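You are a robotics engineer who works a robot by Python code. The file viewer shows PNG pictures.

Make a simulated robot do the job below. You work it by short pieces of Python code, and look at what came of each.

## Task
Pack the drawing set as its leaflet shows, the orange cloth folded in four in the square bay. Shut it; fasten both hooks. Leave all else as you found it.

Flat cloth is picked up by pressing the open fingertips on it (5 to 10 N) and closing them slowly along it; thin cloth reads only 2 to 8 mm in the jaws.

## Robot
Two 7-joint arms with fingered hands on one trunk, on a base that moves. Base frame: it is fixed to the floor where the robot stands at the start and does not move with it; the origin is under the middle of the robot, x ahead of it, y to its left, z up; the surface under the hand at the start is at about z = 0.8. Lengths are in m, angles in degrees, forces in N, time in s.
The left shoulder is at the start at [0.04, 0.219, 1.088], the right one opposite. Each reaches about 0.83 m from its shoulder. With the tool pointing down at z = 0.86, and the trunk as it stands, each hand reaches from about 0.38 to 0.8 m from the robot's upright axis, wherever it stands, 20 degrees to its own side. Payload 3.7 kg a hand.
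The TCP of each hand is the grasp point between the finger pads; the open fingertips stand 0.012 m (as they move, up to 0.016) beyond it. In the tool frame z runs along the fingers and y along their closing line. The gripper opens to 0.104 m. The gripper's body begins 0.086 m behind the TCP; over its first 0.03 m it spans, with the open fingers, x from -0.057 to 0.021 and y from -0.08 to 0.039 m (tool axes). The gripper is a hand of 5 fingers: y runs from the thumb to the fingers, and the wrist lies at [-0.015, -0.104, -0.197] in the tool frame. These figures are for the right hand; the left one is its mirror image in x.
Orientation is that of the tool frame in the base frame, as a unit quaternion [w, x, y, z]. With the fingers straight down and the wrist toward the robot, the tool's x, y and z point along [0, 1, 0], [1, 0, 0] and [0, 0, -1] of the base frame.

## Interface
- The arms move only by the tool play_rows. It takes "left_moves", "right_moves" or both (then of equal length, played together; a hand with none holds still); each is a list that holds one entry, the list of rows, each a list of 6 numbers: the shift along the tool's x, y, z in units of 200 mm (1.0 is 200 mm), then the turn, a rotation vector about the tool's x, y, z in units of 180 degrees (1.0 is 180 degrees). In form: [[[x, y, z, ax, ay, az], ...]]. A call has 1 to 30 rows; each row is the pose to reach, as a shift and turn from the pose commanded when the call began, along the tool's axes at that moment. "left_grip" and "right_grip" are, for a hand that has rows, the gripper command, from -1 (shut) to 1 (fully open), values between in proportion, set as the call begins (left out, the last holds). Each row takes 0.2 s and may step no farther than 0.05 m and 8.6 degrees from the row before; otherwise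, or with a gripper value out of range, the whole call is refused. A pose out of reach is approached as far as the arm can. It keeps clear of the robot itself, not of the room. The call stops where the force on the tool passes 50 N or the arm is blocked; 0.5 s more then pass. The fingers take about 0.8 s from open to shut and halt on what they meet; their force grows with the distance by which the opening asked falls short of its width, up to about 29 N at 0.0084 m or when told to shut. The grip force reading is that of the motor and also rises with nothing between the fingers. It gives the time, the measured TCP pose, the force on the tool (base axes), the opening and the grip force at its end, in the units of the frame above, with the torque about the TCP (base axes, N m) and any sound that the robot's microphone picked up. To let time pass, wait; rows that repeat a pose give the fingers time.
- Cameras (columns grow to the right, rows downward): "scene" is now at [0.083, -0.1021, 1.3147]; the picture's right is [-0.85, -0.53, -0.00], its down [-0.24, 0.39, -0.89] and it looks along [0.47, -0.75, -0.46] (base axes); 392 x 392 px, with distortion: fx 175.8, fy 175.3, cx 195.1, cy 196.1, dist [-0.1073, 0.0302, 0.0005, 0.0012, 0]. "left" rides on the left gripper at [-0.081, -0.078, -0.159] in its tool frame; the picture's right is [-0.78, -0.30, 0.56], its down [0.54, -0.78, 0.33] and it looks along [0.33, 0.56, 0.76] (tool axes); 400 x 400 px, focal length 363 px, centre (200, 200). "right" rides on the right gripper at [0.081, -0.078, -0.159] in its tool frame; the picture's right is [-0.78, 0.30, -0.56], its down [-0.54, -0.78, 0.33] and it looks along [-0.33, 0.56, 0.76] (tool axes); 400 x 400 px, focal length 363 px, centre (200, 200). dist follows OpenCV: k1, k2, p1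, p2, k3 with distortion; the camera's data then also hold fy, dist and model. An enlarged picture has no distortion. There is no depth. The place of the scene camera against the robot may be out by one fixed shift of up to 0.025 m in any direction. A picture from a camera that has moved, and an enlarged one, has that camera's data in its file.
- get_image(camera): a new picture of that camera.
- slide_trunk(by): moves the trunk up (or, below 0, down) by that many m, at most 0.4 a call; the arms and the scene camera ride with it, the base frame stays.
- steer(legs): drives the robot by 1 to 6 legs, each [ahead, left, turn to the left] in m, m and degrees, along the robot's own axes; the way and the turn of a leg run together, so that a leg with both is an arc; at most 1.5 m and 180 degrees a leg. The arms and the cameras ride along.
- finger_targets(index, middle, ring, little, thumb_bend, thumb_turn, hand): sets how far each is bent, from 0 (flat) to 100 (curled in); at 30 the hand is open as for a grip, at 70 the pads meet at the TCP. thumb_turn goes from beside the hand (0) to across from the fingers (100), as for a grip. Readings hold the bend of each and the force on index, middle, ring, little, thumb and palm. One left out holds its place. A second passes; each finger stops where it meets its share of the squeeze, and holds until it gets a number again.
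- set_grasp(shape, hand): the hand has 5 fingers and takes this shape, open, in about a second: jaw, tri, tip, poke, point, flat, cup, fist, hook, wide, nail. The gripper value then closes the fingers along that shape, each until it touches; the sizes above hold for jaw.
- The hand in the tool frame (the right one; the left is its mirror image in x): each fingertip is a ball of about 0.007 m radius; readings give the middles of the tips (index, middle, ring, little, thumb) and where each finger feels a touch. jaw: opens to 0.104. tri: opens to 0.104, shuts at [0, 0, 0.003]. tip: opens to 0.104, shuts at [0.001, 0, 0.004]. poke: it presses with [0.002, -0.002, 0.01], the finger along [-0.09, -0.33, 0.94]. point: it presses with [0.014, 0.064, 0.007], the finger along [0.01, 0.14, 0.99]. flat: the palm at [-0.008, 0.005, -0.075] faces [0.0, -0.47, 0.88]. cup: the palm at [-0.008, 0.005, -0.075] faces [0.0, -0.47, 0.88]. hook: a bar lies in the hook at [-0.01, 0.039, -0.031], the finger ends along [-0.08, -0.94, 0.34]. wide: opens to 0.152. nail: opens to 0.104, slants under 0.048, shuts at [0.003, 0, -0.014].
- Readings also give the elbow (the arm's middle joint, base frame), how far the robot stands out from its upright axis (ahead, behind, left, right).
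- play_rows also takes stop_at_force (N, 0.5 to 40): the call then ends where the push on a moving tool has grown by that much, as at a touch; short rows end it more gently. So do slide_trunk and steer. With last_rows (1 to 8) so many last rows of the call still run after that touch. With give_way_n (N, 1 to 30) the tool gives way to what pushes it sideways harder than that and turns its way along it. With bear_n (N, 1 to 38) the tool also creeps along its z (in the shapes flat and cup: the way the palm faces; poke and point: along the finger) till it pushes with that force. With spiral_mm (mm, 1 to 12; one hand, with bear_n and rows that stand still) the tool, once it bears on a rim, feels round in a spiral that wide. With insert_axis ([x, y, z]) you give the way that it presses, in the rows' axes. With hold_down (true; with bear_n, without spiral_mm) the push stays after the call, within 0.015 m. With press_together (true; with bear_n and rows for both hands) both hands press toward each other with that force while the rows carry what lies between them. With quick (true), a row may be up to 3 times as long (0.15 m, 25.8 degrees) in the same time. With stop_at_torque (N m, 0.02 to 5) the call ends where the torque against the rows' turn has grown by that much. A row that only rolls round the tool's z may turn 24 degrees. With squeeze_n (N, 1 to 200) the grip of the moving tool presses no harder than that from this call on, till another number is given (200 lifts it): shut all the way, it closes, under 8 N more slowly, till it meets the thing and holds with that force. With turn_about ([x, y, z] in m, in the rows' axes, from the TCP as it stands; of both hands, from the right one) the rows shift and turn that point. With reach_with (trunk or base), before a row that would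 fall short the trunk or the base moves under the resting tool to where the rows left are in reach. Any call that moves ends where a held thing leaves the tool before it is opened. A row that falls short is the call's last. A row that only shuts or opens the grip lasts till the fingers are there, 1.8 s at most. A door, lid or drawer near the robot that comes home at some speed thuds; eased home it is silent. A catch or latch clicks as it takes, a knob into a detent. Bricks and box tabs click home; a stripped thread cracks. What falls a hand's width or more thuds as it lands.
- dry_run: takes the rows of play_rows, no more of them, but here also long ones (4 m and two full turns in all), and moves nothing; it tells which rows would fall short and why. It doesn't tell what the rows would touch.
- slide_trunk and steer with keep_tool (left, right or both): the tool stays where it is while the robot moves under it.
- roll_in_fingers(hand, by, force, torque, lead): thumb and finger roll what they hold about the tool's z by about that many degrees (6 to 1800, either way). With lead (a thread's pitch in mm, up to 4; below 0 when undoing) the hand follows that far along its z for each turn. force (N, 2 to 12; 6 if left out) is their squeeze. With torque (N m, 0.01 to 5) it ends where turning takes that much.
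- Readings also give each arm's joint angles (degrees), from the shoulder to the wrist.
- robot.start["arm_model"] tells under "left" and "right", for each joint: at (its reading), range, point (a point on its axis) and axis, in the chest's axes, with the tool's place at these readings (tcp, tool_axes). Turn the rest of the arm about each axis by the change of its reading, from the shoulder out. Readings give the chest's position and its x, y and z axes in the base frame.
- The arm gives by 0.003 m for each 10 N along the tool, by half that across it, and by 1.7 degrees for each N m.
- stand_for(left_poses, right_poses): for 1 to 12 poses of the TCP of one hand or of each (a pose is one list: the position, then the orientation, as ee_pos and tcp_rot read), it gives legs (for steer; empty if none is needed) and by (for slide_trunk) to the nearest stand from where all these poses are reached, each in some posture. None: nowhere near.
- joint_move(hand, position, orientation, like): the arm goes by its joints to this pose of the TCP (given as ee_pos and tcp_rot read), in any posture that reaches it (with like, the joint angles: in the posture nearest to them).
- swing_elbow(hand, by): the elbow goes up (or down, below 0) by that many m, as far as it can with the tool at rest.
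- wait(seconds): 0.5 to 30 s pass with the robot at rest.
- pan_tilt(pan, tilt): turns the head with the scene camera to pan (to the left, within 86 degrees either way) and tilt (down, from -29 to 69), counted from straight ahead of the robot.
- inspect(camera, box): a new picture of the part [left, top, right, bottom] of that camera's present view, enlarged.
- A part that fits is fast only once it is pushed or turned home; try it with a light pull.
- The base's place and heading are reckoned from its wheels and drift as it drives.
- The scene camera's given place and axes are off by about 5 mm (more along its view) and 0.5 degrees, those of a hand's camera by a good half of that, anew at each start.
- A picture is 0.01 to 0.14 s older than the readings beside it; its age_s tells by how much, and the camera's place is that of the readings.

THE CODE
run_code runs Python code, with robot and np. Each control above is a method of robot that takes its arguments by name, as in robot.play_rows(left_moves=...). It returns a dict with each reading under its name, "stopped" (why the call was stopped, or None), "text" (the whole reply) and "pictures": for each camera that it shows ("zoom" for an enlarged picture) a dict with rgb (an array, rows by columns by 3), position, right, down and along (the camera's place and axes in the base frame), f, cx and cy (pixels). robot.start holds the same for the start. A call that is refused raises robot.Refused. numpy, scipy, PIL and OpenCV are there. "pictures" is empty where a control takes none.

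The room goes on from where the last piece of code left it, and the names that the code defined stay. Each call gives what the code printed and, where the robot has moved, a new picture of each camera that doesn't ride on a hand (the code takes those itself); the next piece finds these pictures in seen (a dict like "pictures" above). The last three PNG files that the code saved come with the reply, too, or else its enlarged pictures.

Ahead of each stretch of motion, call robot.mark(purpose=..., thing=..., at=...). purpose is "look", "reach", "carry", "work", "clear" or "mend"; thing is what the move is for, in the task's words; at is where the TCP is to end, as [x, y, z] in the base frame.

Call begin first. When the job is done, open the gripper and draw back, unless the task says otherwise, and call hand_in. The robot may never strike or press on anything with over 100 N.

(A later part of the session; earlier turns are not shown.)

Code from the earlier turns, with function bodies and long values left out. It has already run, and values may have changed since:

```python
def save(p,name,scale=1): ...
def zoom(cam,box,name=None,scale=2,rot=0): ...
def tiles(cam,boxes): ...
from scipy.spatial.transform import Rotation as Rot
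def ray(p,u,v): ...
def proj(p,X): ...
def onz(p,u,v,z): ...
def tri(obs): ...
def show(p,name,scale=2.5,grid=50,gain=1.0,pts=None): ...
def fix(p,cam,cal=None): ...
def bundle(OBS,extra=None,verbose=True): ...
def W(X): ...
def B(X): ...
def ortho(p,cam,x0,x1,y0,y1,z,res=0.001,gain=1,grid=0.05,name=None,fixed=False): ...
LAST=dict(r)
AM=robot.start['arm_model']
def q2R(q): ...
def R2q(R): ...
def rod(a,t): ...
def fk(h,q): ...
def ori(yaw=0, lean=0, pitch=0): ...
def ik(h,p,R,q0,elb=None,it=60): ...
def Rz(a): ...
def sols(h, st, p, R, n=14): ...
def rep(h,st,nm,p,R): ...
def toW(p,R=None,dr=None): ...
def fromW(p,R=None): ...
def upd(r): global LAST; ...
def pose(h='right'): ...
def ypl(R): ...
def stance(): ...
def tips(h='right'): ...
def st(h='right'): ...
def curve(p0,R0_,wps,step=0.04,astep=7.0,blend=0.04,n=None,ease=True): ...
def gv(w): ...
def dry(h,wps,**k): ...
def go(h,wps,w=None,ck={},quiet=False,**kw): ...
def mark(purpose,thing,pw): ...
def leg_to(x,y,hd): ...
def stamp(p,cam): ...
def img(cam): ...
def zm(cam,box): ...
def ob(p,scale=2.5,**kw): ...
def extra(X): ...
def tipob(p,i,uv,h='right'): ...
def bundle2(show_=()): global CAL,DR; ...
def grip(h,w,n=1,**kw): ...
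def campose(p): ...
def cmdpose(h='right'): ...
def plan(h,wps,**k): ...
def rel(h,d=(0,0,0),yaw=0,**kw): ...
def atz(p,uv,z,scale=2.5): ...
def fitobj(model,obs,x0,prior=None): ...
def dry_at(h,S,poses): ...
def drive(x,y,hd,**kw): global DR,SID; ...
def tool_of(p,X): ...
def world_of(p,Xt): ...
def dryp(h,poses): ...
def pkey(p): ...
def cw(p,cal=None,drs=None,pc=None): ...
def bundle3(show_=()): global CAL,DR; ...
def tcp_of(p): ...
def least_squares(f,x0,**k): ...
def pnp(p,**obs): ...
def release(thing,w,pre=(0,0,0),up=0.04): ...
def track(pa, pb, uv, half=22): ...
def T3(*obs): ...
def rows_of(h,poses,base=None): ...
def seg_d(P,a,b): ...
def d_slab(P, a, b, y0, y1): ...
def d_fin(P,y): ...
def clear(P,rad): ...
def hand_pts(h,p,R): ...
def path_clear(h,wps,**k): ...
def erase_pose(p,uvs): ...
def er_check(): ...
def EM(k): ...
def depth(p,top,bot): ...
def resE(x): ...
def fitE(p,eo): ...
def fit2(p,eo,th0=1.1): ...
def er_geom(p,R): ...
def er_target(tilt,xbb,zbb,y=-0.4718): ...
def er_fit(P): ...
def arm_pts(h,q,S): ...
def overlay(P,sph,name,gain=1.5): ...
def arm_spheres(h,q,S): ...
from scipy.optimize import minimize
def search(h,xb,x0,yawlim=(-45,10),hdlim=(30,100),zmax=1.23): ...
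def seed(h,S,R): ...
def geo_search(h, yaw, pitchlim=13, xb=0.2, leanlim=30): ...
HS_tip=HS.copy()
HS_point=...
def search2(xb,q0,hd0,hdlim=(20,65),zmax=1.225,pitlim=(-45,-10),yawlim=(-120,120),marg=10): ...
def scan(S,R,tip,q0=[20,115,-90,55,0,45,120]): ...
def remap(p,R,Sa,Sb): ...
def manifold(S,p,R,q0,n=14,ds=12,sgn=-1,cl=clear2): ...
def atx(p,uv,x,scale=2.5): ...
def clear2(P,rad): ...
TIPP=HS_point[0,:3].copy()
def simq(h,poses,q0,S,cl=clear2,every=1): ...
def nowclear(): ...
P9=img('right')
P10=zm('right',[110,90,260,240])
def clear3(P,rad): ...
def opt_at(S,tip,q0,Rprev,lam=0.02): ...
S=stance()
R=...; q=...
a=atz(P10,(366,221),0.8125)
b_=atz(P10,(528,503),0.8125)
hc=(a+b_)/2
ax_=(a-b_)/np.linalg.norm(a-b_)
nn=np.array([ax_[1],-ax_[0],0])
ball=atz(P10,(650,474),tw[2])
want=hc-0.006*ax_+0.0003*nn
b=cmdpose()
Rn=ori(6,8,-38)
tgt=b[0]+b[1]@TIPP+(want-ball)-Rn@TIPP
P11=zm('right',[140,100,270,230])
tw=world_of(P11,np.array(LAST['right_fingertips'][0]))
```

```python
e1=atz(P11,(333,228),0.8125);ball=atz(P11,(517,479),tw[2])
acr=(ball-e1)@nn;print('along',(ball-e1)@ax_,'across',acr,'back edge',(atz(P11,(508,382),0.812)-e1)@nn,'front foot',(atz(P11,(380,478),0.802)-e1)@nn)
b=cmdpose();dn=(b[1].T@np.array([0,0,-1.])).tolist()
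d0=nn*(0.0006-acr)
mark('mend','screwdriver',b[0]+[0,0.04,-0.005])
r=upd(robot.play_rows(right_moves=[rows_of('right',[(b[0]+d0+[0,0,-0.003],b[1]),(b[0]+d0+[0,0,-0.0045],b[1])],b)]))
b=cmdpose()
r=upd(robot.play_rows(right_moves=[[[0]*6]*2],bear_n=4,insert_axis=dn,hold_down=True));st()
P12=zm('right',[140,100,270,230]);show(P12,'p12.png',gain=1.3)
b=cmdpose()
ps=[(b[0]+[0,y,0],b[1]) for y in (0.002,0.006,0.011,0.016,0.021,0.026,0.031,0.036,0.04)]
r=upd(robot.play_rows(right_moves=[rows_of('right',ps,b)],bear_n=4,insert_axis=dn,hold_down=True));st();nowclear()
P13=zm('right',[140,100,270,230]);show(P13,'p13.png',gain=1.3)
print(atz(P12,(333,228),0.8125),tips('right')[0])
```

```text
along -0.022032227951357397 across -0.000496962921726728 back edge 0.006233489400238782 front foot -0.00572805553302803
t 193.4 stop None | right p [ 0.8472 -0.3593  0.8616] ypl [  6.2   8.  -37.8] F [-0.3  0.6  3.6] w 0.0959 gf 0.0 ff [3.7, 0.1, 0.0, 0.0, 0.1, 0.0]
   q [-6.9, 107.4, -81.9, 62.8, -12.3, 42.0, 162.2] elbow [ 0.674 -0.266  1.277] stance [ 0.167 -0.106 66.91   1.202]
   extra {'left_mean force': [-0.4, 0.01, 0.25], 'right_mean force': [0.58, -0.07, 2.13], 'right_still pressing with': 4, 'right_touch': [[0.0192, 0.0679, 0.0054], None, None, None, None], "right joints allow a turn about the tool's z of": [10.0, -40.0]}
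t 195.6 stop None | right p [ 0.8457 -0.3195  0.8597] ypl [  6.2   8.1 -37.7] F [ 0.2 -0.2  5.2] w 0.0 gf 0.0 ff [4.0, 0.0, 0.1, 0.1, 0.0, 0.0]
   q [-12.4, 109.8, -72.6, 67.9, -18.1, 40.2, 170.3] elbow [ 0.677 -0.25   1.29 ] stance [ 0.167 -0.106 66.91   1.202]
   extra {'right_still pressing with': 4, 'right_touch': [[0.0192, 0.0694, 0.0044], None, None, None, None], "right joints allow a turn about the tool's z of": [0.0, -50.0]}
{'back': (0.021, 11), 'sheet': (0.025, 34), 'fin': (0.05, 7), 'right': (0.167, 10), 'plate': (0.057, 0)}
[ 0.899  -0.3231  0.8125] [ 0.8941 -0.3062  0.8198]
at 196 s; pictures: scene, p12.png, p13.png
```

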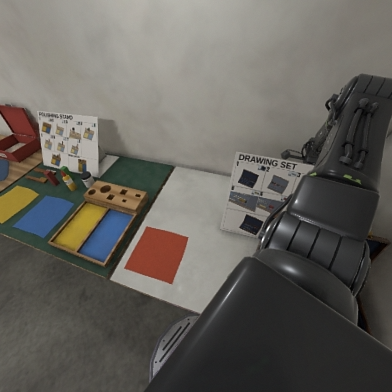

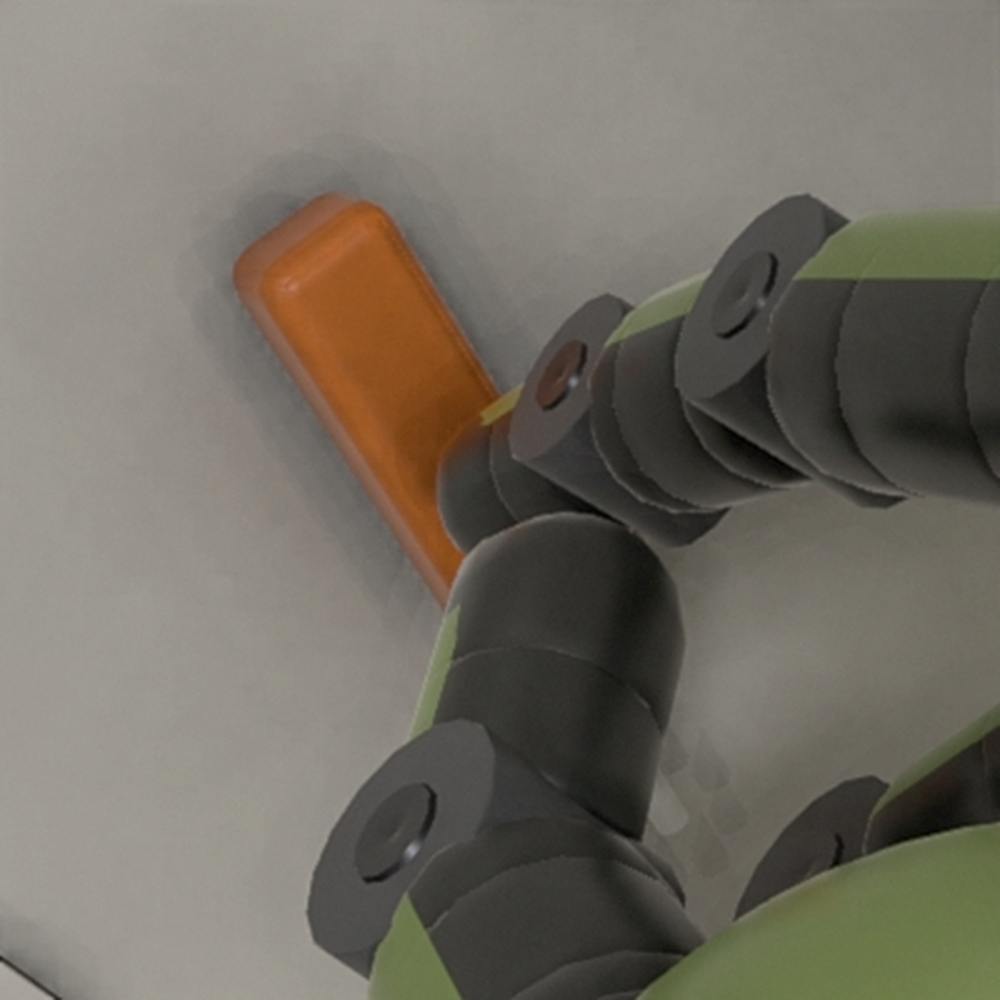

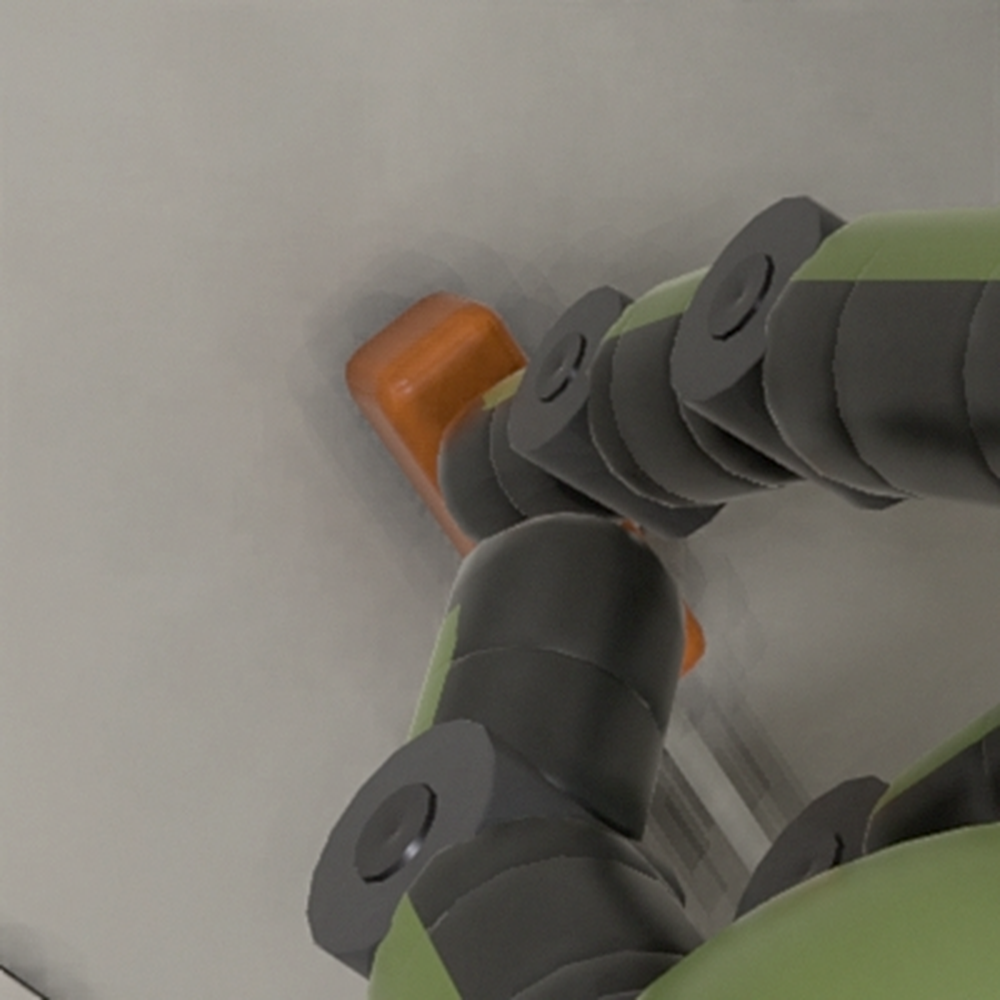

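```python
def hgeo(P,e1uv,backuv,footuv,ax0=None):
    e1=atz(P,e1uv,0.8125);tw=world_of(P,np.array(LAST['right_fingertips'][0]));ball=atz(P,(515,479),tw[2]);return e1,ball
e1,ball=hgeo(P13,(443,347),None,None)
blade=atz(P13,(740,810),0.8075);ax_=(e1-blade)*[1,1,0];ax_/=np.linalg.norm(ax_);nn=np.array([ax_[1],-ax_[0],0])
print(e1,ball,blade,'yaw',np.degrees(np.arctan2(-ax_[0],ax_[1])),'along',(ball-e1)@ax_,'across',(ball-e1)@nn)
want=e1-0.0412*ax_+0.0002*nn;d=want-ball;d[2]=0
p0=pose()[0];b=cmdpose();print(p0,b[0],d)
base=b[0].copy();base[2]=0.861
ps=[(base+[0,0,0.003],b[1]),(base+d*0.3+[0,0,0.005],b[1]),(base+d*0.8+[0,0,0.005],b[1]),(base+d+[0,0,0.003],b[1])]
mark('mend','screwdriver',base+d)
r=upd(robot.play_rows(right_moves=[rows_of('right',ps,b)]));st();nowclear()
P14=zm('right',[120,80,270,230]);show(P14,'p14.png',gain=1.3)
```

```text
[ 0.8987 -0.297   0.8125] [ 0.8939 -0.3058  0.8211] [ 0.888  -0.3513  0.8075] yaw -11.20330192476217 along -0.009513289095366313 across -0.0030422386936233233
[ 0.8457 -0.3195  0.8597] [ 0.8459 -0.3195  0.8598] [-0.003  -0.0317  0.    ]
t 196.8 stop None | right p [ 0.8418 -0.351   0.8631] ypl [  6.3   7.9 -38.2] F [ 0.2 -0.6  0.3] w 0.0959 gf 0.0 ff [0.0, 0.0, 0.1, 0.0, 0.0, 0.1]
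   q [-10.5, 109.1, -79.5, 65.7, -10.8, 40.9, 162.3] elbow [ 0.675 -0.258  1.285] stance [ 0.167 -0.106 66.91   1.201]
   extra {"right joints allow a turn about the tool's z of": [10.0, -50.0]}
{'back': (0.025, 11), 'sheet': (0.026, 34), 'fin': (0.048, 7), 'right': (0.135, 10), 'plate': (0.054, 0)}
at 197 s; pictures: scene, p14.png
```

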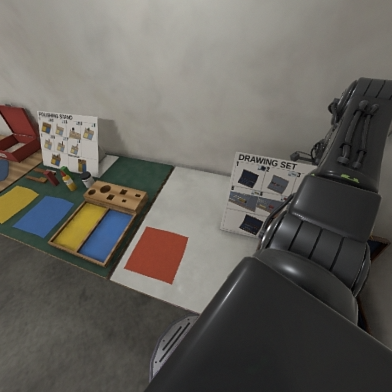

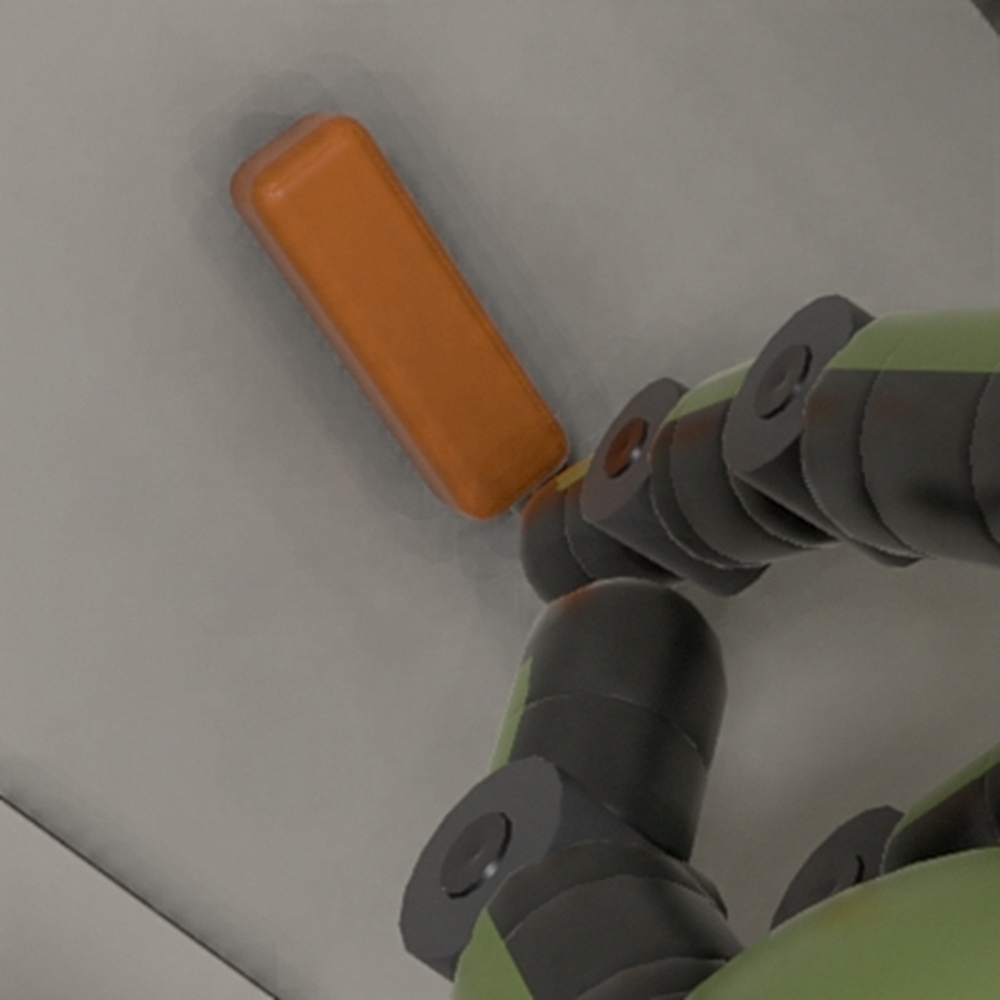

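```python
tw=world_of(P14,np.array(LAST['right_fingertips'][0]));print(tw,np.array(proj(cw(P14),tw))*2.5)
a=atz(P14,(308,155),0.8125);s_=atz(P14,(531,489),0.8118);ax_=(a-s_)*[1,1,0];ax_/=np.linalg.norm(ax_);nn=np.array([ax_[1],-ax_[0],0])
ball=atz(P14,(582,548),tw[2])
print(a,s_,np.degrees(np.arctan2(-ax_[0],ax_[1])),'ball',ball,'beyond shoulder',-(ball-s_)@ax_,'across',(ball-s_)@nn,'back edge',(atz(P14,(500,335),0.812)-s_)@nn,'front foot',(atz(P14,(380,412),0.802)-s_)@nn)
```

```text
[ 0.8891 -0.3389  0.8227] [592.8253 542.7846]
[ 0.8976 -0.2976  0.8125] [ 0.89   -0.3352  0.8118] -11.422310136468258 ball [ 0.888  -0.3384  0.8227] beyond shoulder 0.0035438760800170685 across -0.0013180191246679608 back edge 0.005734030789902597 front foot -0.006176313539111546
at 197 s; pictures: none, as the robot has not moved
```

```python
b=cmdpose();dn=(b[1].T@np.array([0,0,-1.])).tolist()
d0=nn*0.0022
mark('mend','screwdriver',b[0]+[0.004,0.05,-0.004])
r=upd(robot.play_rows(right_moves=[rows_of('right',[(b[0]+d0+[0,0,-0.002],b[1]),(b[0]+d0+[0,0,-0.0035],b[1])],b)]))
r=upd(robot.play_rows(right_moves=[[[0]*6]*2],bear_n=3,insert_axis=dn,hold_down=True));st();print(tips('right')[0])
P15=zm('right',[120,80,270,230]);show(P15,'p15.png',gain=1.3)
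if LAST['right_finger forces'][0]>1.2:
    b=cmdpose()
    ps=[(b[0]+[0.04*y,y,0],b[1]) for y in (0.002,0.006,0.012,0.019,0.026,0.033,0.04,0.046,0.05)]
    r=upd(robot.play_rows(right_moves=[rows_of('right',ps,b)],bear_n=3,insert_axis=dn,hold_down=True));st();nowclear();print(tips('right')[0])
    P16=zm('right',[120,80,270,230]);show(P16,'p16.png',gain=1.3)
```

```text
t 198.2 stop None | right p [ 0.8451 -0.3531  0.8596] ypl [  6.1   8.  -38. ] F [-0.7 -0.6  0.2] w 0.0959 gf 0.1 ff [0.0, 0.0, 0.0, 0.0, 0.1, 0.0]
   q [-10.8, 108.0, -79.1, 64.2, -11.0, 41.3, 162.3] elbow [ 0.676 -0.256  1.28 ] stance [ 0.167 -0.106 66.91   1.201]
   extra {'left_mean force': [0.2, -0.32, 0.07], 'right_mean force': [-0.01, 0.07, 0.06], 'right_still pressing with': 3, "right joints allow a turn about the tool's z of": [10.0, -40.0]}
[ 0.8941 -0.3397  0.8191]
at 198 s; pictures: scene, p15.png
```

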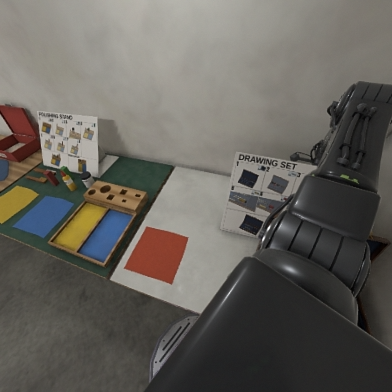

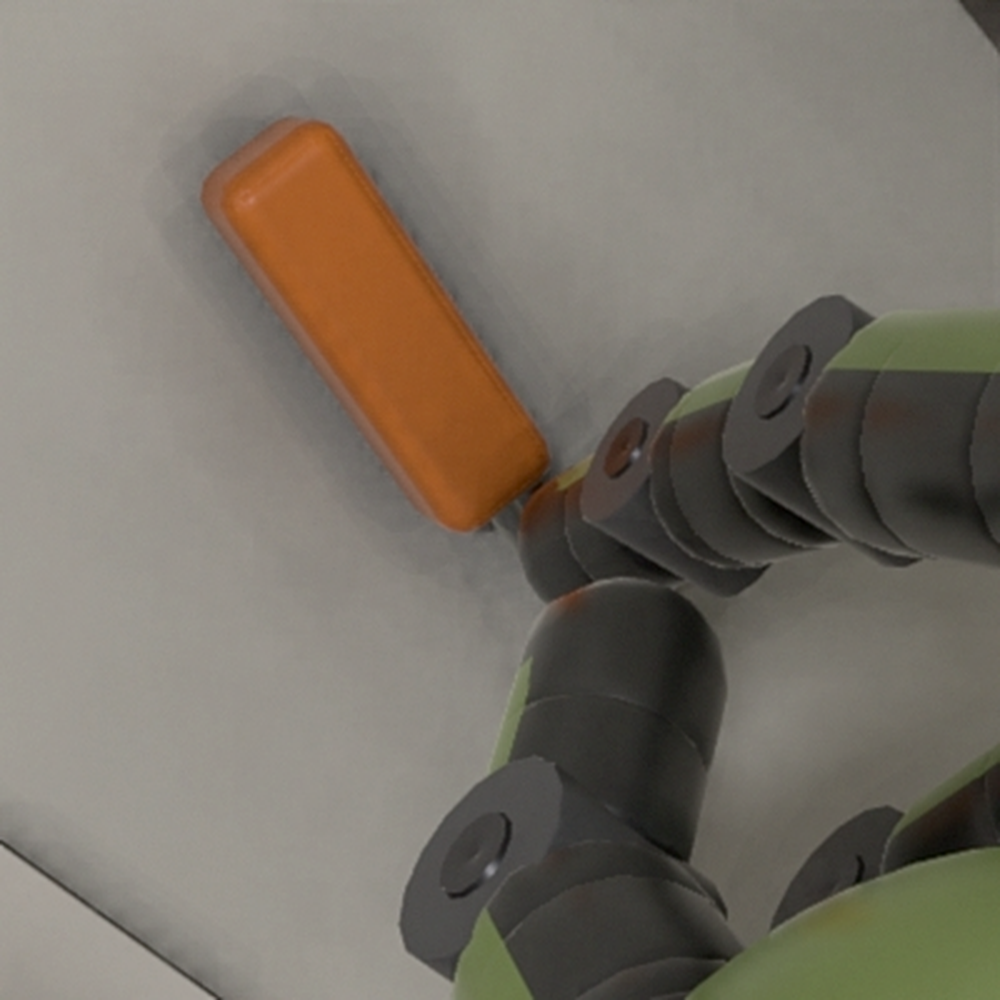

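```python
tw=world_of(P15,np.array(LAST['right_fingertips'][0]));print(tw)
a=atz(P15,(280,160),0.8125);s_=atz(P15,(511,499),0.8118);ax_=(a-s_)*[1,1,0];ax_/=np.linalg.norm(ax_);nn=np.array([ax_[1],-ax_[0],0])
ball=atz(P15,(582,548),tw[2])
print(a,s_,np.degrees(np.arctan2(-ax_[0],ax_[1])),'ball',ball,'beyond shoulder',-(ball-s_)@ax_,'across',(ball-s_)@nn, 'model',-(tw-s_)@ax_,(tw-s_)@nn)
print(cmdpose()[0],pose()[0])
```

```text
[ 0.8917 -0.3392  0.8178]
[ 0.8977 -0.2945  0.8125] [ 0.8904 -0.332   0.8118] -11.040997933689455 ball [ 0.891  -0.3382  0.8178] beyond shoulder 0.0059058283526937 across 0.0017731274427717416 model 0.0067702394595363985 0.002681713820313795
[ 0.8444 -0.3526  0.8586] [ 0.8451 -0.3531  0.8596]
at 198 s; pictures: scene
```

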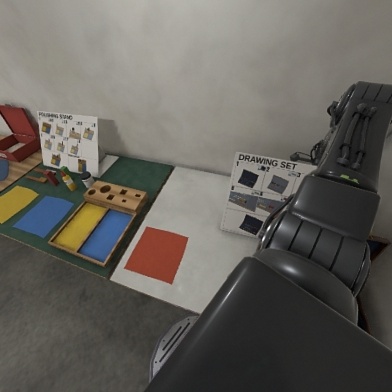

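```python
b=cmdpose();dn=(b[1].T@np.array([0,0,-1.])).tolist()
mark('mend','screwdriver',b[0]+[0.002,0.053,0])
r=upd(robot.play_rows(right_moves=[rows_of('right',[(b[0]+ax_*0.001+[0,0,0.003],b[1]),(b[0]+ax_*0.0036-nn*0.0008+[0,0,0.003],b[1])],b)]))
r=upd(robot.play_rows(right_moves=[[[0]*6]*4],bear_n=3,insert_axis=dn,hold_down=True));st();print(tips('right')[0])
P15=zm('right',[120,80,270,230]);show(P15,'p15.png',gain=1.3)
if LAST['right_finger forces'][0]>1.2:
    b=cmdpose()
    ps=[(b[0]+[0.04*y,y,0],b[1]) for y in (0.002,0.006,0.012,0.019,0.026,0.033,0.04,0.046,0.05)]
    r=upd(robot.play_rows(right_moves=[rows_of('right',ps,b)],bear_n=3,insert_axis=dn,hold_down=True));st();nowclear();print(tips('right')[0])
    P16=zm('right',[120,80,270,230]);show(P16,'p16.png',gain=1.3)
```

```text
t 200.2 stop None | right p [ 0.8438 -0.349   0.8571] ypl [  6.1   8.  -38. ] F [ 0.1 -0.6  0.3] w 0.0959 gf 0.1 ff [0.1, 0.1, 0.0, 0.0, 0.0, 0.0]
   q [-11.4, 107.9, -78.1, 64.3, -11.6, 41.1, 163.1] elbow [ 0.675 -0.258  1.277] stance [ 0.167 -0.106 66.91   1.201]
   extra {'left_mean force': [0.01, -0.16, 0.08], 'right_mean force': [0.24, -0.3, -0.19], 'right_still pressing with': 3, "right joints allow a turn about the tool's z of": [10.0, -40.0]}
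[ 0.8927 -0.3356  0.8166]
at 200 s; pictures: scene, p15.png
```

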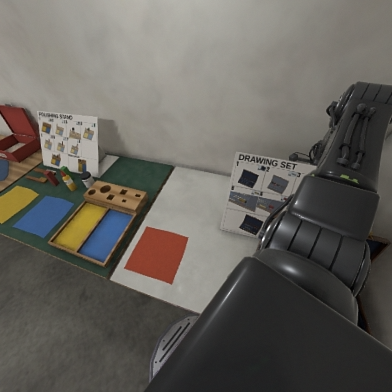

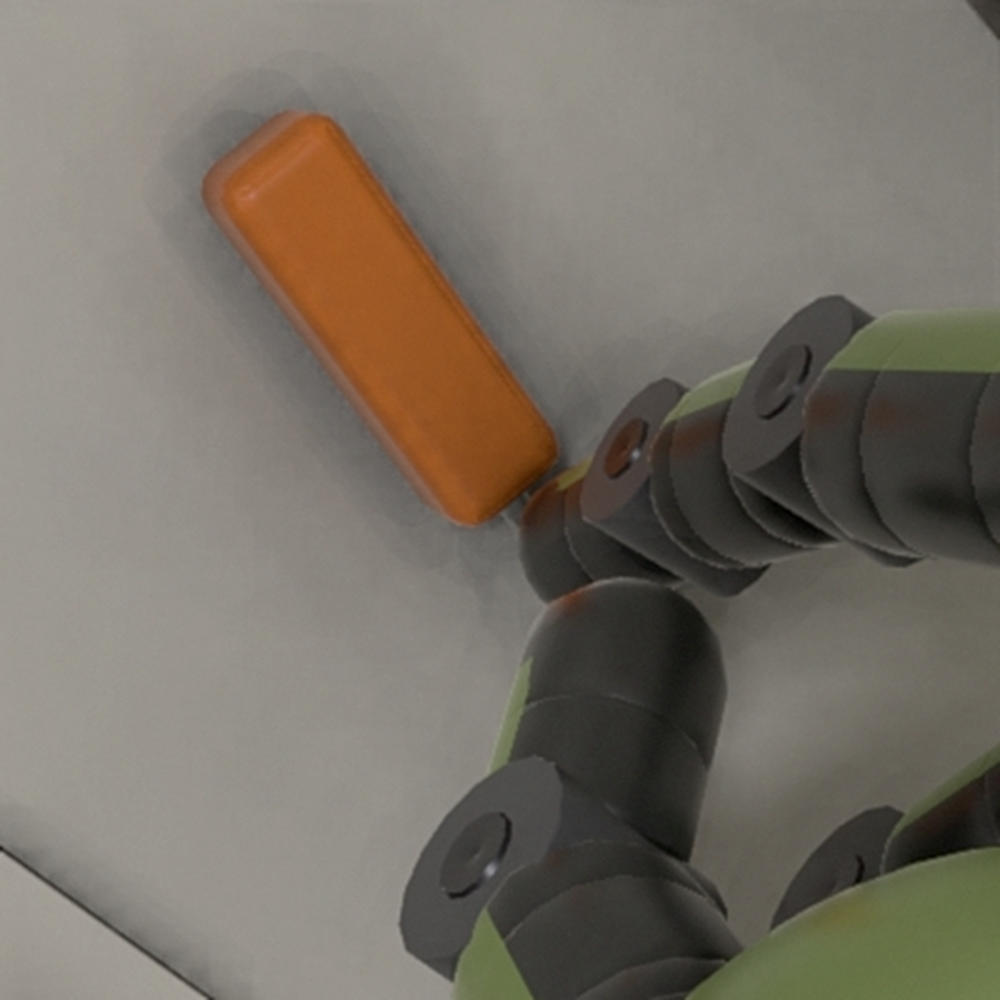

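```python
b=cmdpose();dn=(b[1].T@np.array([0,0,-1.])).tolist()
mark('mend','screwdriver',b[0]+[0.002,0.05,-0.003])
r=upd(robot.play_rows(right_moves=[[[0]*6]*4],bear_n=2.5,insert_axis=dn,hold_down=True));st();print(tips('right')[0]);nowclear()
P15=zm('right',[120,80,270,230]);show(P15,'p15.png',gain=1.3)
if LAST['right_finger forces'][0]>1.0 and tips('right')[0][2]>0.8105:
    b=cmdpose()
    ps=[(b[0]+[0.04*y,y,0],b[1]) for y in (0.002,0.006,0.012,0.019,0.026,0.033,0.04,0.046,0.05)]
    r=upd(robot.play_rows(right_moves=[rows_of('right',ps,b)],bear_n=2.5,insert_axis=dn,hold_down=True));st();nowclear();print(tips('right')[0])
    P16=zm('right',[120,80,270,230]);show(P16,'p16.png',gain=1.3)
```

```text
t 201.4 stop None | right p [ 0.8446 -0.3496  0.8531] ypl [  6.   8. -38.] F [0.  0.8 2.3] w 0.0001 gf 0.1 ff [2.3, 0.1, 0.0, 0.0, 0.0, 0.0]
   q [-11.7, 107.4, -77.7, 64.0, -11.8, 40.8, 163.3] elbow [ 0.677 -0.256  1.274] stance [ 0.167 -0.106 66.91   1.201]
   extra {'left_mean force': [0.08, 0.06, 0.06], 'right_mean force': [0.08, -0.34, 0.83], 'right_still pressing with': 2.5, 'right_touch': [[0.0182, 0.064, 0.0025], None, None, None, None], "right joints allow a turn about the tool's z of": [10.0, -40.0]}
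[ 0.8925 -0.3375  0.8125]
{'back': (0.022, 11), 'sheet': (0.02, 34), 'fin': (0.047, 7), 'right': (0.137, 10), 'plate': (0.055, 0)}
t 203.9 stop None | right p [ 0.8466 -0.298   0.8516] ypl [  6.2   8.1 -38. ] F [ 0.4 -0.7  1.2] w 0.096 gf 0.0 ff [1.6, 0.0, 0.1, 0.0, 0.0, 0.1]
   q [-18.9, 109.7, -65.7, 68.6, -19.0, 39.4, 173.4] elbow [ 0.68  -0.239  1.285] stance [ 0.167 -0.106 66.91   1.201]
   extra {'right_still pressing with': 2.5, 'right_touch': [[0.0173, 0.0636, 0.0], None, None, None, None], "right joints allow a turn about the tool's z of": [0.0, -50.0]}
{'back': (0.02, 11), 'sheet': (0.022, 34), 'fin': (0.049, 7), 'right': (0.189, 10), 'plate': (0.056, 0)}
[ 0.8946 -0.2852  0.8112]
at 204 s; pictures: scene, p15.png, p16.png
```

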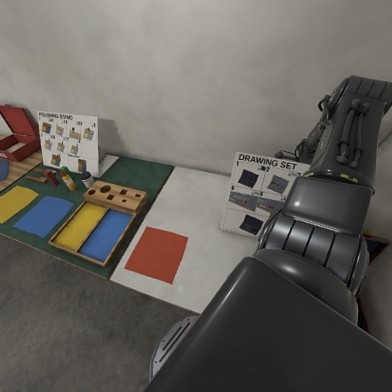

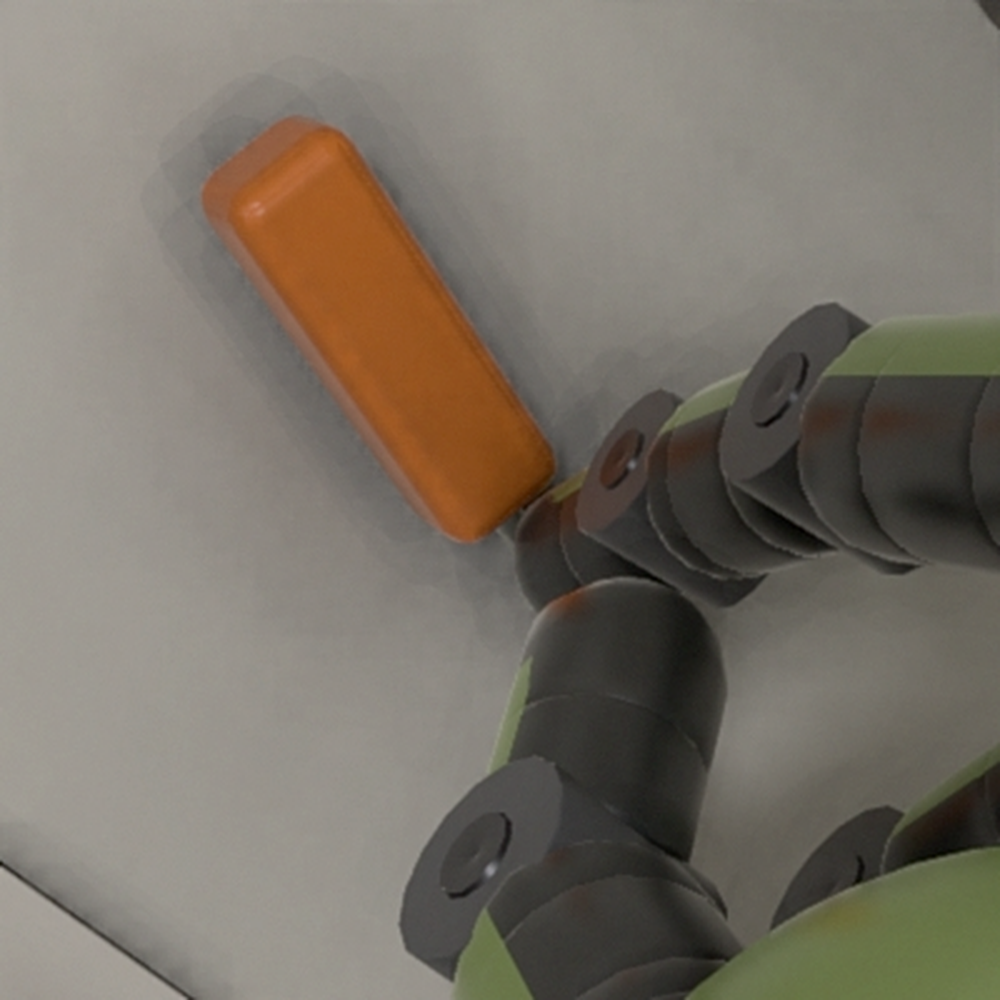

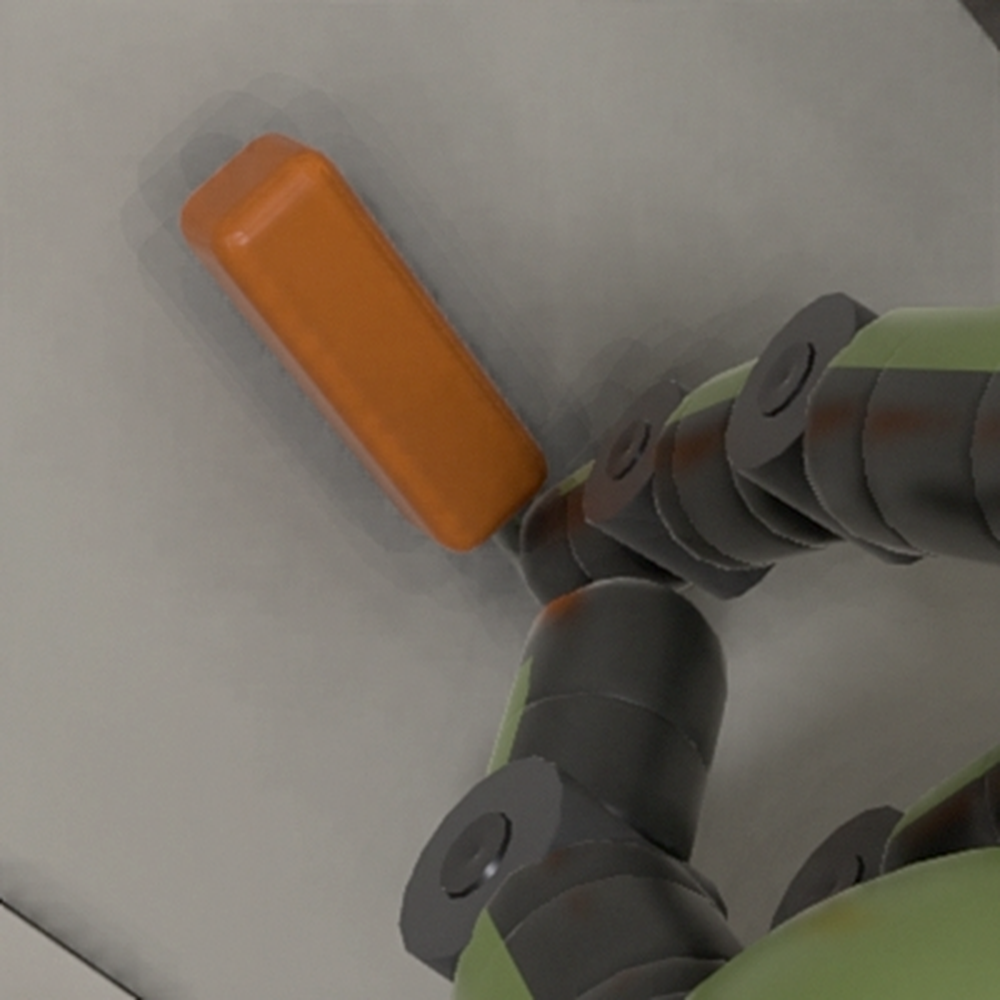

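```python
def sdmeas(P,auv,suv,buv=(582,548),za=0.818):
    tw=world_of(P,np.array(LAST['right_fingertips'][0]))
    a=atz(P,auv,za);s_=atz(P,suv,0.8118);ax_=(a-s_)*[1,1,0];L=np.linalg.norm(ax_);ax_/=L;nn=np.array([ax_[1],-ax_[0],0]);ball=atz(P,buv,tw[2])
    print('end',a,'shoulder',s_,'L %.4f'%L,'yaw %.1f'%np.degrees(np.arctan2(-ax_[0],ax_[1])),'ball',ball,'beyond %.4f across %.4f'%(-(ball-s_)@ax_,(ball-s_)@nn))
sdmeas(P15,(291,172),(516,511),(578,556));sdmeas(P16,(272,200),(509,517),(583,548))
print(atz(P16,(962,2),0.8002),atz(P16,(2,901),0.8026))
```

```text
end [ 0.8975 -0.2891  0.818 ] shoulder [ 0.8908 -0.3267  0.8118] L 0.0382 yaw -10.1 ball [ 0.8918 -0.3344  0.8119] beyond 0.0074 across 0.0023
end [ 0.8959 -0.2404  0.818 ] shoulder [ 0.8911 -0.2774  0.8118] L 0.0373 yaw -7.4 ball [ 0.8938 -0.2854  0.8112] beyond 0.0076 across 0.0037
[ 0.9594 -0.2832  0.8002] [ 0.8337 -0.2678  0.8026]
at 204 s; pictures: none, as the robot has not moved
```

```python
b=cmdpose();dn=(b[1].T@np.array([0,0,-1.])).tolist()
mark('carry','screwdriver',b[0]+[-0.01,0.29,0])
S=stance()
r=drive(S[0]-0.002,S[1]+0.10,S[2],stop_at_force=8)
nowclear();print(tips('right')[0])
P17=zm('right',[120,80,270,230]);show(P17,'p17.png',gain=1.3)
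```

```text
t 207.8 stop None | right p [ 0.8457 -0.1967  0.8507] ypl [  6.3   7.9 -38.1] F [-0.1 -0.3 -0.2] w 0.096 gf 0.1 ff [0.0, 0.0, 0.0, 0.0, 0.0, 0.0]
   q [-18.9, 109.5, -65.7, 68.3, -19.0, 39.6, 173.3] elbow [ 0.678 -0.139  1.282] stance [ 0.165 -0.007 67.31   1.202]
{'back': (0.021, 11), 'sheet': (0.021, 34), 'fin': (0.048, 7), 'right': (0.29, 10), 'plate': (0.055, 0)}
[ 0.8947 -0.183   0.8103]
at 208 s; pictures: scene, p17.png
```

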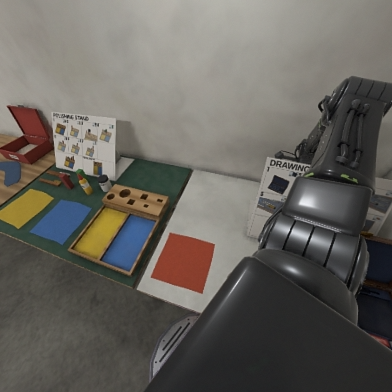

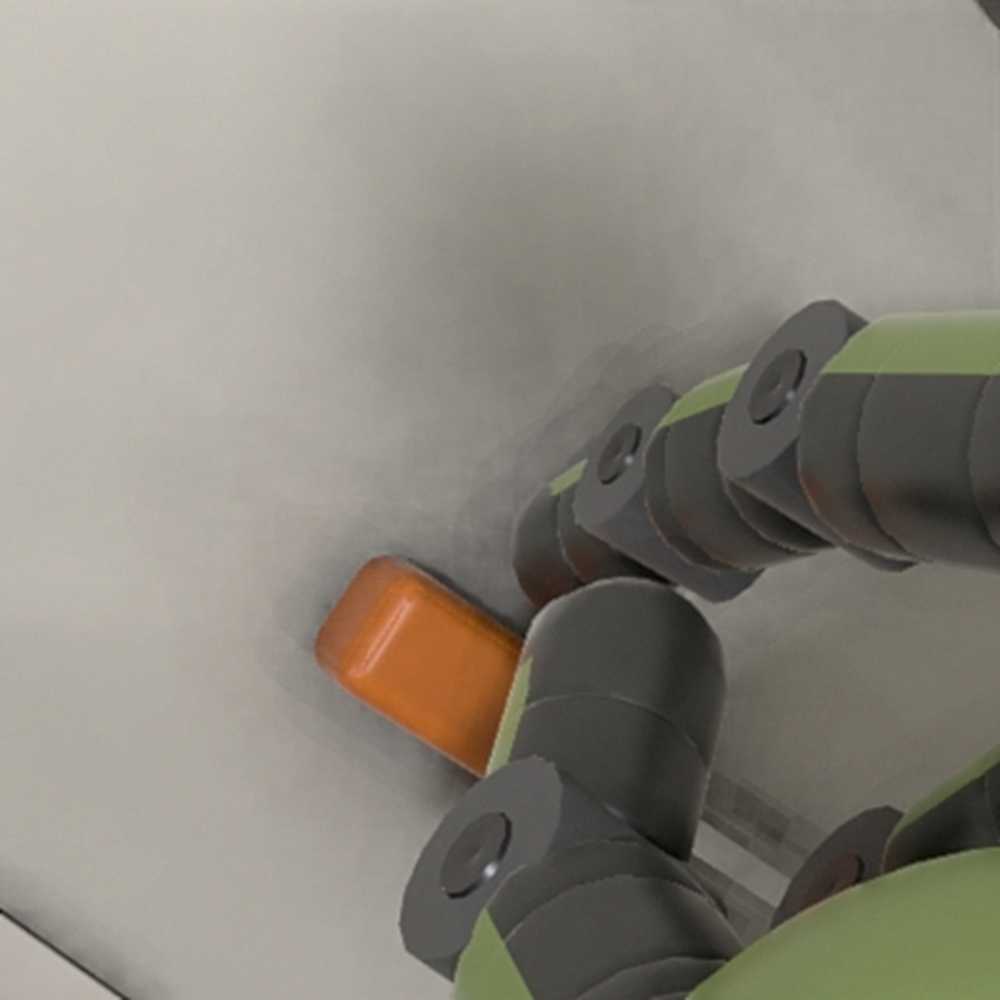

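```python
a=atz(P17,(382,630),0.8125);bl=atz(P17,(745,878),0.8075);ax_=(a-bl)*[1,1,0];ax_/=np.linalg.norm(ax_);print(a,bl,np.degrees(np.arctan2(-ax_[0],ax_[1])),'centre',a-0.018*ax_)
print(atz(P17,(978,2),0.8002),atz(P17,(2,910),0.8026),world_of(P17,np.array(LAST['right_fingertips'][0])))
def search3(tcp,q0,S0,yaw0,skew=12,pitlim=(-16,10),xb=0.17,h='right'):
    lo,hi=np.array(AM[h]['range']).T
    def un(v): return v[:7]*57.3,np.array([xb,v[7],v[8]*57.3,v[9]])
    def cons(v):
        q,S=un(v);P,r,p,R,pts=arm_spheres(h,q,S);c=clear3(P,r);y=ypl(R)
        return np.r_[np.concatenate(list(c.values()))-v[10],(y[0]-yaw0+skew)/100,(yaw0+skew-y[0])/100,(40-abs(y[1]))/100,(y[2]-pitlim[0])/100,(pitlim[1]-y[2])/100]
    def eq(v):
        q,S=un(v);return arm_pts(h,q,S)[0]-tcp
    bnds=[((a+8)/57.3,(b-8)/57.3) for a,b in zip(lo,hi)]+[(-0.12,0.45),(20/57.3,80/57.3),(1.05,1.225),(-1,0.04)]
    bnds[3]=(15/57.3,bnds[3][1])
    s=minimize(lambda v:-v[10]*10,np.r_[np.array(q0)/57.3,S0[0],S0[1]/57.3,1.2,0],method='SLSQP',bounds=bnds,constraints=[dict(type='ineq',fun=lambda v:cons(v)*10),dict(type='eq',fun=lambda v:eq(v)*10)],options=dict(maxiter=80))
    q,S=un(s.x);P,r,p,R,pts=arm_spheres(h,q,S)
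    print(tcp,s.success,'clr %.3f'%s.x[10],'S',S.round(3),'ypl',ypl(R).round(0),'q',q.round(0),'elb',pts[3].round(3),'wr',pts[5].round(3),{k:(round(float(v.min()),3),int(v.argmin())) for k,v in clear3(P,r).items()})
HS=HS_tip
for y in (-0.19,-0.14,-0.09,-0.05):
    for yaw0 in (5,-15):
        search3(np.array([0.877,y,0.8135]),[-20,110,-70,55,0,25,160],(y+0.25,65),yaw0)
HS=HS_point
```

```text
[ 0.874  -0.1716  0.8125] [ 0.88   -0.2217  0.8075] 6.879675765339441 centre [ 0.8761 -0.1895  0.8125]
[ 0.9588 -0.1806  0.8002] [ 0.8315 -0.1655  0.8026] [ 0.893  -0.1831  0.8107]
[ 0.877  -0.19    0.8135] True clr -0.025 S [ 0.17  -0.12  79.279  1.225] ypl [ -7.   7. -16.] q [-36. 109. -63.  82.  22.   3. 164.] elb [ 0.702 -0.122  1.29 ] wr [ 0.833 -0.173  1.032] {'back': (0.022, 12), 'sheet': (-0.025, 34), 'fin': (0.038, 16), 'right': (0.289, 10)}
[ 0.877  -0.19    0.8135] True clr -0.016 S [ 0.17   0.01  80.     1.223] ypl [-27.  13. -16.] q [-58. 102. -63.  70.  44.  17. 164.] elb [0.707 0.001 1.243] wr [ 0.851 -0.14   1.03 ] {'back': (0.018, 12), 'sheet': (-0.016, 34), 'fin': (0.037, 34), 'right': (0.287, 11)}
[ 0.877  -0.14    0.8135] True clr -0.025 S [ 0.17  -0.076 79.457  1.225] ypl [ -7.   7. -16.] q [-37. 109. -62.  83.  22.   3. 164.] elb [ 0.702 -0.074  1.29 ] wr [ 0.833 -0.123  1.032] {'back': (0.022, 12), 'sheet': (-0.025, 34), 'fin': (0.02, 5), 'right': (0.338, 10)}
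[ 0.877  -0.14    0.8135] True clr -0.016 S [ 0.17   0.06  80.     1.223] ypl [-27.  13. -16.] q [-58. 102. -63.  70.  44.  17. 164.] elb [0.707 0.051 1.243] wr [ 0.851 -0.09   1.03 ] {'back': (0.018, 12), 'sheet': (-0.016, 34), 'fin': (0.022, 5), 'right': (0.337, 11)}
[ 0.877  -0.09    0.8135] False clr -0.025 S [ 0.17  -0.02  78.031  1.225] ypl [ -7.   7. -16.] q [-42. 110. -57.  82.  23.   3. 164.] elb [ 0.702 -0.021  1.289] wr [ 0.833 -0.072  1.032] {'back': (0.022, 12), 'sheet': (-0.025, 34), 'fin': (0.033, 5), 'right': (0.389, 10)}
[ 0.877  -0.09    0.8135] True clr 0.037 S [ 0.17   0.38  52.763  1.085] ypl [-23.  35.  10.] q [-53. 123. -63.  79.  22. -15. 155.] elb [0.665 0.216 1.172] wr [0.786 0.046 0.966] {'back': (0.037, 2), 'sheet': (0.037, 16), 'fin': (0.038, 5), 'right': (0.427, 0)}
[ 0.877  -0.05    0.8135] True clr 0.040 S [ 0.17   0.45  54.338  1.144] ypl [-6. 37.  8.] q [-24. 104. -78.  71.  -9. -23. 154.] elb [0.639 0.196 1.199] wr [0.758 0.06  0.968] {'back': (0.04, 2), 'sheet': (0.04, 16), 'fin': (0.066, 5), 'right': (0.471, 10)}
[ 0.877  -0.05    0.8135] True clr 0.040 S [ 0.17   0.448 56.969  1.191] ypl [-27.  21.  10.] q [-24.  96. -78.  60.  12. -13. 159.] elb [0.644 0.197 1.203] wr [0.778 0.057 0.983] {'back': (0.04, 2), 'sheet': (0.04, 16), 'fin': (0.073, 10), 'right': (0.451, 10)}
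at 208 s; pictures: none, as the robot has not moved
```

```python
def search3(tcp,q0,S0,yaw0,skew=12,pitlim=(-16,10),xb=0.17,h='right',leanlim=50,hdlim=(20,80)):
    lo,hi=np.array(AM[h]['range']).T
    def un(v): return v[:7]*57.3,np.array([xb,v[7],v[8]*57.3,v[9]])
    def cons(v):
        q,S=un(v);P,r,p,R,pts=arm_spheres(h,q,S);c=clear3(P,r);y=ypl(R);tb=(P[:,2]-0.80-r)[[7]+list(range(11,len(r)))]
        return np.r_[np.concatenate(list(c.values())+[tb])-v[10],(y[0]-yaw0+skew)/100,(yaw0+skew-y[0])/100,(leanlim-abs(y[1]))/100,(y[2]-pitlim[0])/100,(pitlim[1]-y[2])/100]
    def eq(v):
        q,S=un(v);return arm_pts(h,q,S)[0]-tcp
    bnds=[((a+8)/57.3,(b-8)/57.3) for a,b in zip(lo,hi)]+[(-0.12,0.6),(hdlim[0]/57.3,hdlim[1]/57.3),(1.0,1.225),(-1,0.04)]
    bnds[3]=(15/57.3,bnds[3][1])
    s=minimize(lambda v:-v[10]*10,np.r_[np.array(q0)/57.3,S0[0],S0[1]/57.3,S0[2],0],method='SLSQP',bounds=bnds,constraints=[dict(type='ineq',fun=lambda v:cons(v)*10),dict(type='eq',fun=lambda v:eq(v)*10)],options=dict(maxiter=100))
    q,S=un(s.x);P,r,p,R,pts=arm_spheres(h,q,S)
    print(tcp,s.success,'clr %.3f'%s.x[10],'S',S.round(3),'ypl',ypl(R).round(0),'q',q.round(0),'elb',pts[3].round(3),'wr',pts[5].round(3),{k:(round(float(v.min()),3),int(v.argmin())) for k,v in clear3(P,r).items()})
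HS=HS_tip
for y in (-0.19,-0.16,-0.13):
    for skew in (10,25):
        search3(np.array([0.876,y,0.8135]),[-40,110,-70,60,10,-15,155],(0.38,55,1.12),7,skew=skew)
HS=HS_point
```

```text
[ 0.876  -0.19    0.8135] False clr 0.024 S [ 0.17   0.305 80.     1.   ] ypl [  0.  48. -16.] q [ -58.   88. -117.   55.   94.   34.  100.] elb [0.697 0.223 0.994] wr [ 0.83  -0.038  0.971] {'back': (0.024, 11), 'sheet': (0.024, 35), 'fin': (0.024, 7), 'right': (0.328, 0)}
[ 0.876  -0.19    0.8135] True clr 0.024 S [ 0.17   0.224 79.626  1.   ] ypl [-15.  46.  -6.] q [ -58.  106. -102.   74.   85.   21.  107.] elb [0.706 0.221 1.041] wr [ 0.829 -0.035  0.968] {'back': (0.024, 12), 'sheet': (0.024, 35), 'fin': (0.024, 6), 'right': (0.327, 0)}
[ 0.876  -0.16    0.8135] False clr 0.017 S [ 0.17   0.204 78.093  1.006] ypl [ -3.  39. -16.] q [ -42.  114. -107.   77.   66.   24.  111.] elb [0.695 0.205 1.095] wr [ 0.837 -0.031  0.992] {'back': (0.021, 12), 'sheet': (0.017, 34), 'fin': (0.017, 6), 'right': (0.359, 0)}
[ 0.876  -0.16    0.8135] False clr 0.019 S [ 0.17   0.241 80.     1.037] ypl [-18.  34. -10.] q [ -58.  100. -104.   66.   78.   34.  124.] elb [0.706 0.214 1.062] wr [ 0.843 -0.038  0.998] {'back': (0.019, 12), 'sheet': (0.019, 34), 'fin': (0.019, 6), 'right': (0.348, 10)}
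[ 0.876  -0.13    0.8135] True clr 0.015 S [ 0.17   0.309 63.1    1.126] ypl [ -3.  36. -16.] q [-46. 108. -74.  64.   9.  10. 155.] elb [0.683 0.162 1.18 ] wr [ 0.836 -0.011  0.999] {'back': (0.021, 12), 'sheet': (0.015, 34), 'fin': (0.015, 5), 'right': (0.385, 10)}
[ 0.876  -0.13    0.8135] False clr 0.018 S [ 0.17   0.343 65.56   1.112] ypl [-18.  31. -11.] q [-47. 101. -85.  52.  33.  22. 150.] elb [0.683 0.185 1.14 ] wr [ 0.846 -0.018  1.005] {'back': (0.018, 12), 'sheet': (0.019, 34), 'fin': (0.018, 5), 'right': (0.373, 10)}
at 208 s; pictures: none, as the robot has not moved
```

```python
nn=np.array([ax_[1],-ax_[0],0]);tw=world_of(P17,np.array(LAST['right_fingertips'][0]));ball=atz(P17,(576,548),tw[2])
want=a-0.045*ax_+0.0007*nn;want[2]=0.8195
b=cmdpose();Rn=ori(8,7,-41);t0=b[0]+b[1]@TIPP;t1=t0+(want-ball);print(ball,want,t1)
ps=[(t0+[0,-0.002,0.008]-b[1]@TIPP,b[1])]+curve(t0+[0,-0.002,0.008]-b[1]@TIPP,b[1],[(t0*0.7+t1*0.3+[0,0,0.014]-ori(7,7.5,-39)@TIPP,ori(7,7.5,-39)),(t1+[0,0,0.005]-Rn@TIPP,Rn),(t1-Rn@TIPP,Rn)],step=0.014,blend=0.004,ease=False)
simq('right',ps,np.array(LAST['right_joint angles']),stance(),cl=clear3,every=2)
mark('mend','screwdriver',ps[-1][0])
r=upd(robot.play_rows(right_moves=[rows_of('right',ps,b)]));st();nowclear()
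P18=zm('right',[120,80,270,230]);show(P18,'p18.png',gain=1.3)
```

```text
[ 0.8918 -0.1817  0.8107] [ 0.8801 -0.2162  0.8195] [ 0.8843 -0.217   0.8189]
0 err 0.0001 tcp [ 0.845 -0.199  0.859] [-20. 109. -65.  67. -17.  41. 172.] elb [ 0.676 -0.137  1.284] {'back': (0.021, 11), 'sheet': (0.026, 34), 'fin': (0.069, 5), 'right': (0.288, 10)}
2 err 0.0000 tcp [ 0.84  -0.216  0.868] [-16. 109. -71.  65. -14.  44. 167.] elb [ 0.674 -0.144  1.285] {'back': (0.024, 11), 'sheet': (0.031, 34), 'fin': (0.079, 5), 'right': (0.271, 10)}
4 err 0.0000 tcp [ 0.836 -0.233  0.863] [-15. 107. -74.  62. -13.  46. 164.] elb [ 0.674 -0.151  1.275] {'back': (0.026, 11), 'sheet': (0.026, 34), 'fin': (0.083, 17), 'right': (0.254, 10)}
t 209.3 stop None | right p [ 0.8346 -0.2332  0.8636] ypl [  8.1   7.1 -40.8] F [-0.5 -0.5  0.2] w 0.096 gf 0.1 ff [0.0, 0.0, 0.1, 0.0, 0.0, 0.0]
   q [-17.3, 109.6, -73.5, 65.8, -9.2, 43.4, 161.5] elbow [ 0.677 -0.144  1.285] stance [ 0.165 -0.007 67.31   1.203]
   extra {"right joints allow a turn about the tool's z of": [10.0, -50.0]}
{'back': (0.028, 11), 'sheet': (0.026, 34), 'fin': (0.043, 5), 'right': (0.255, 10), 'plate': (0.044, 0)}
at 209 s; pictures: scene, p18.png
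```

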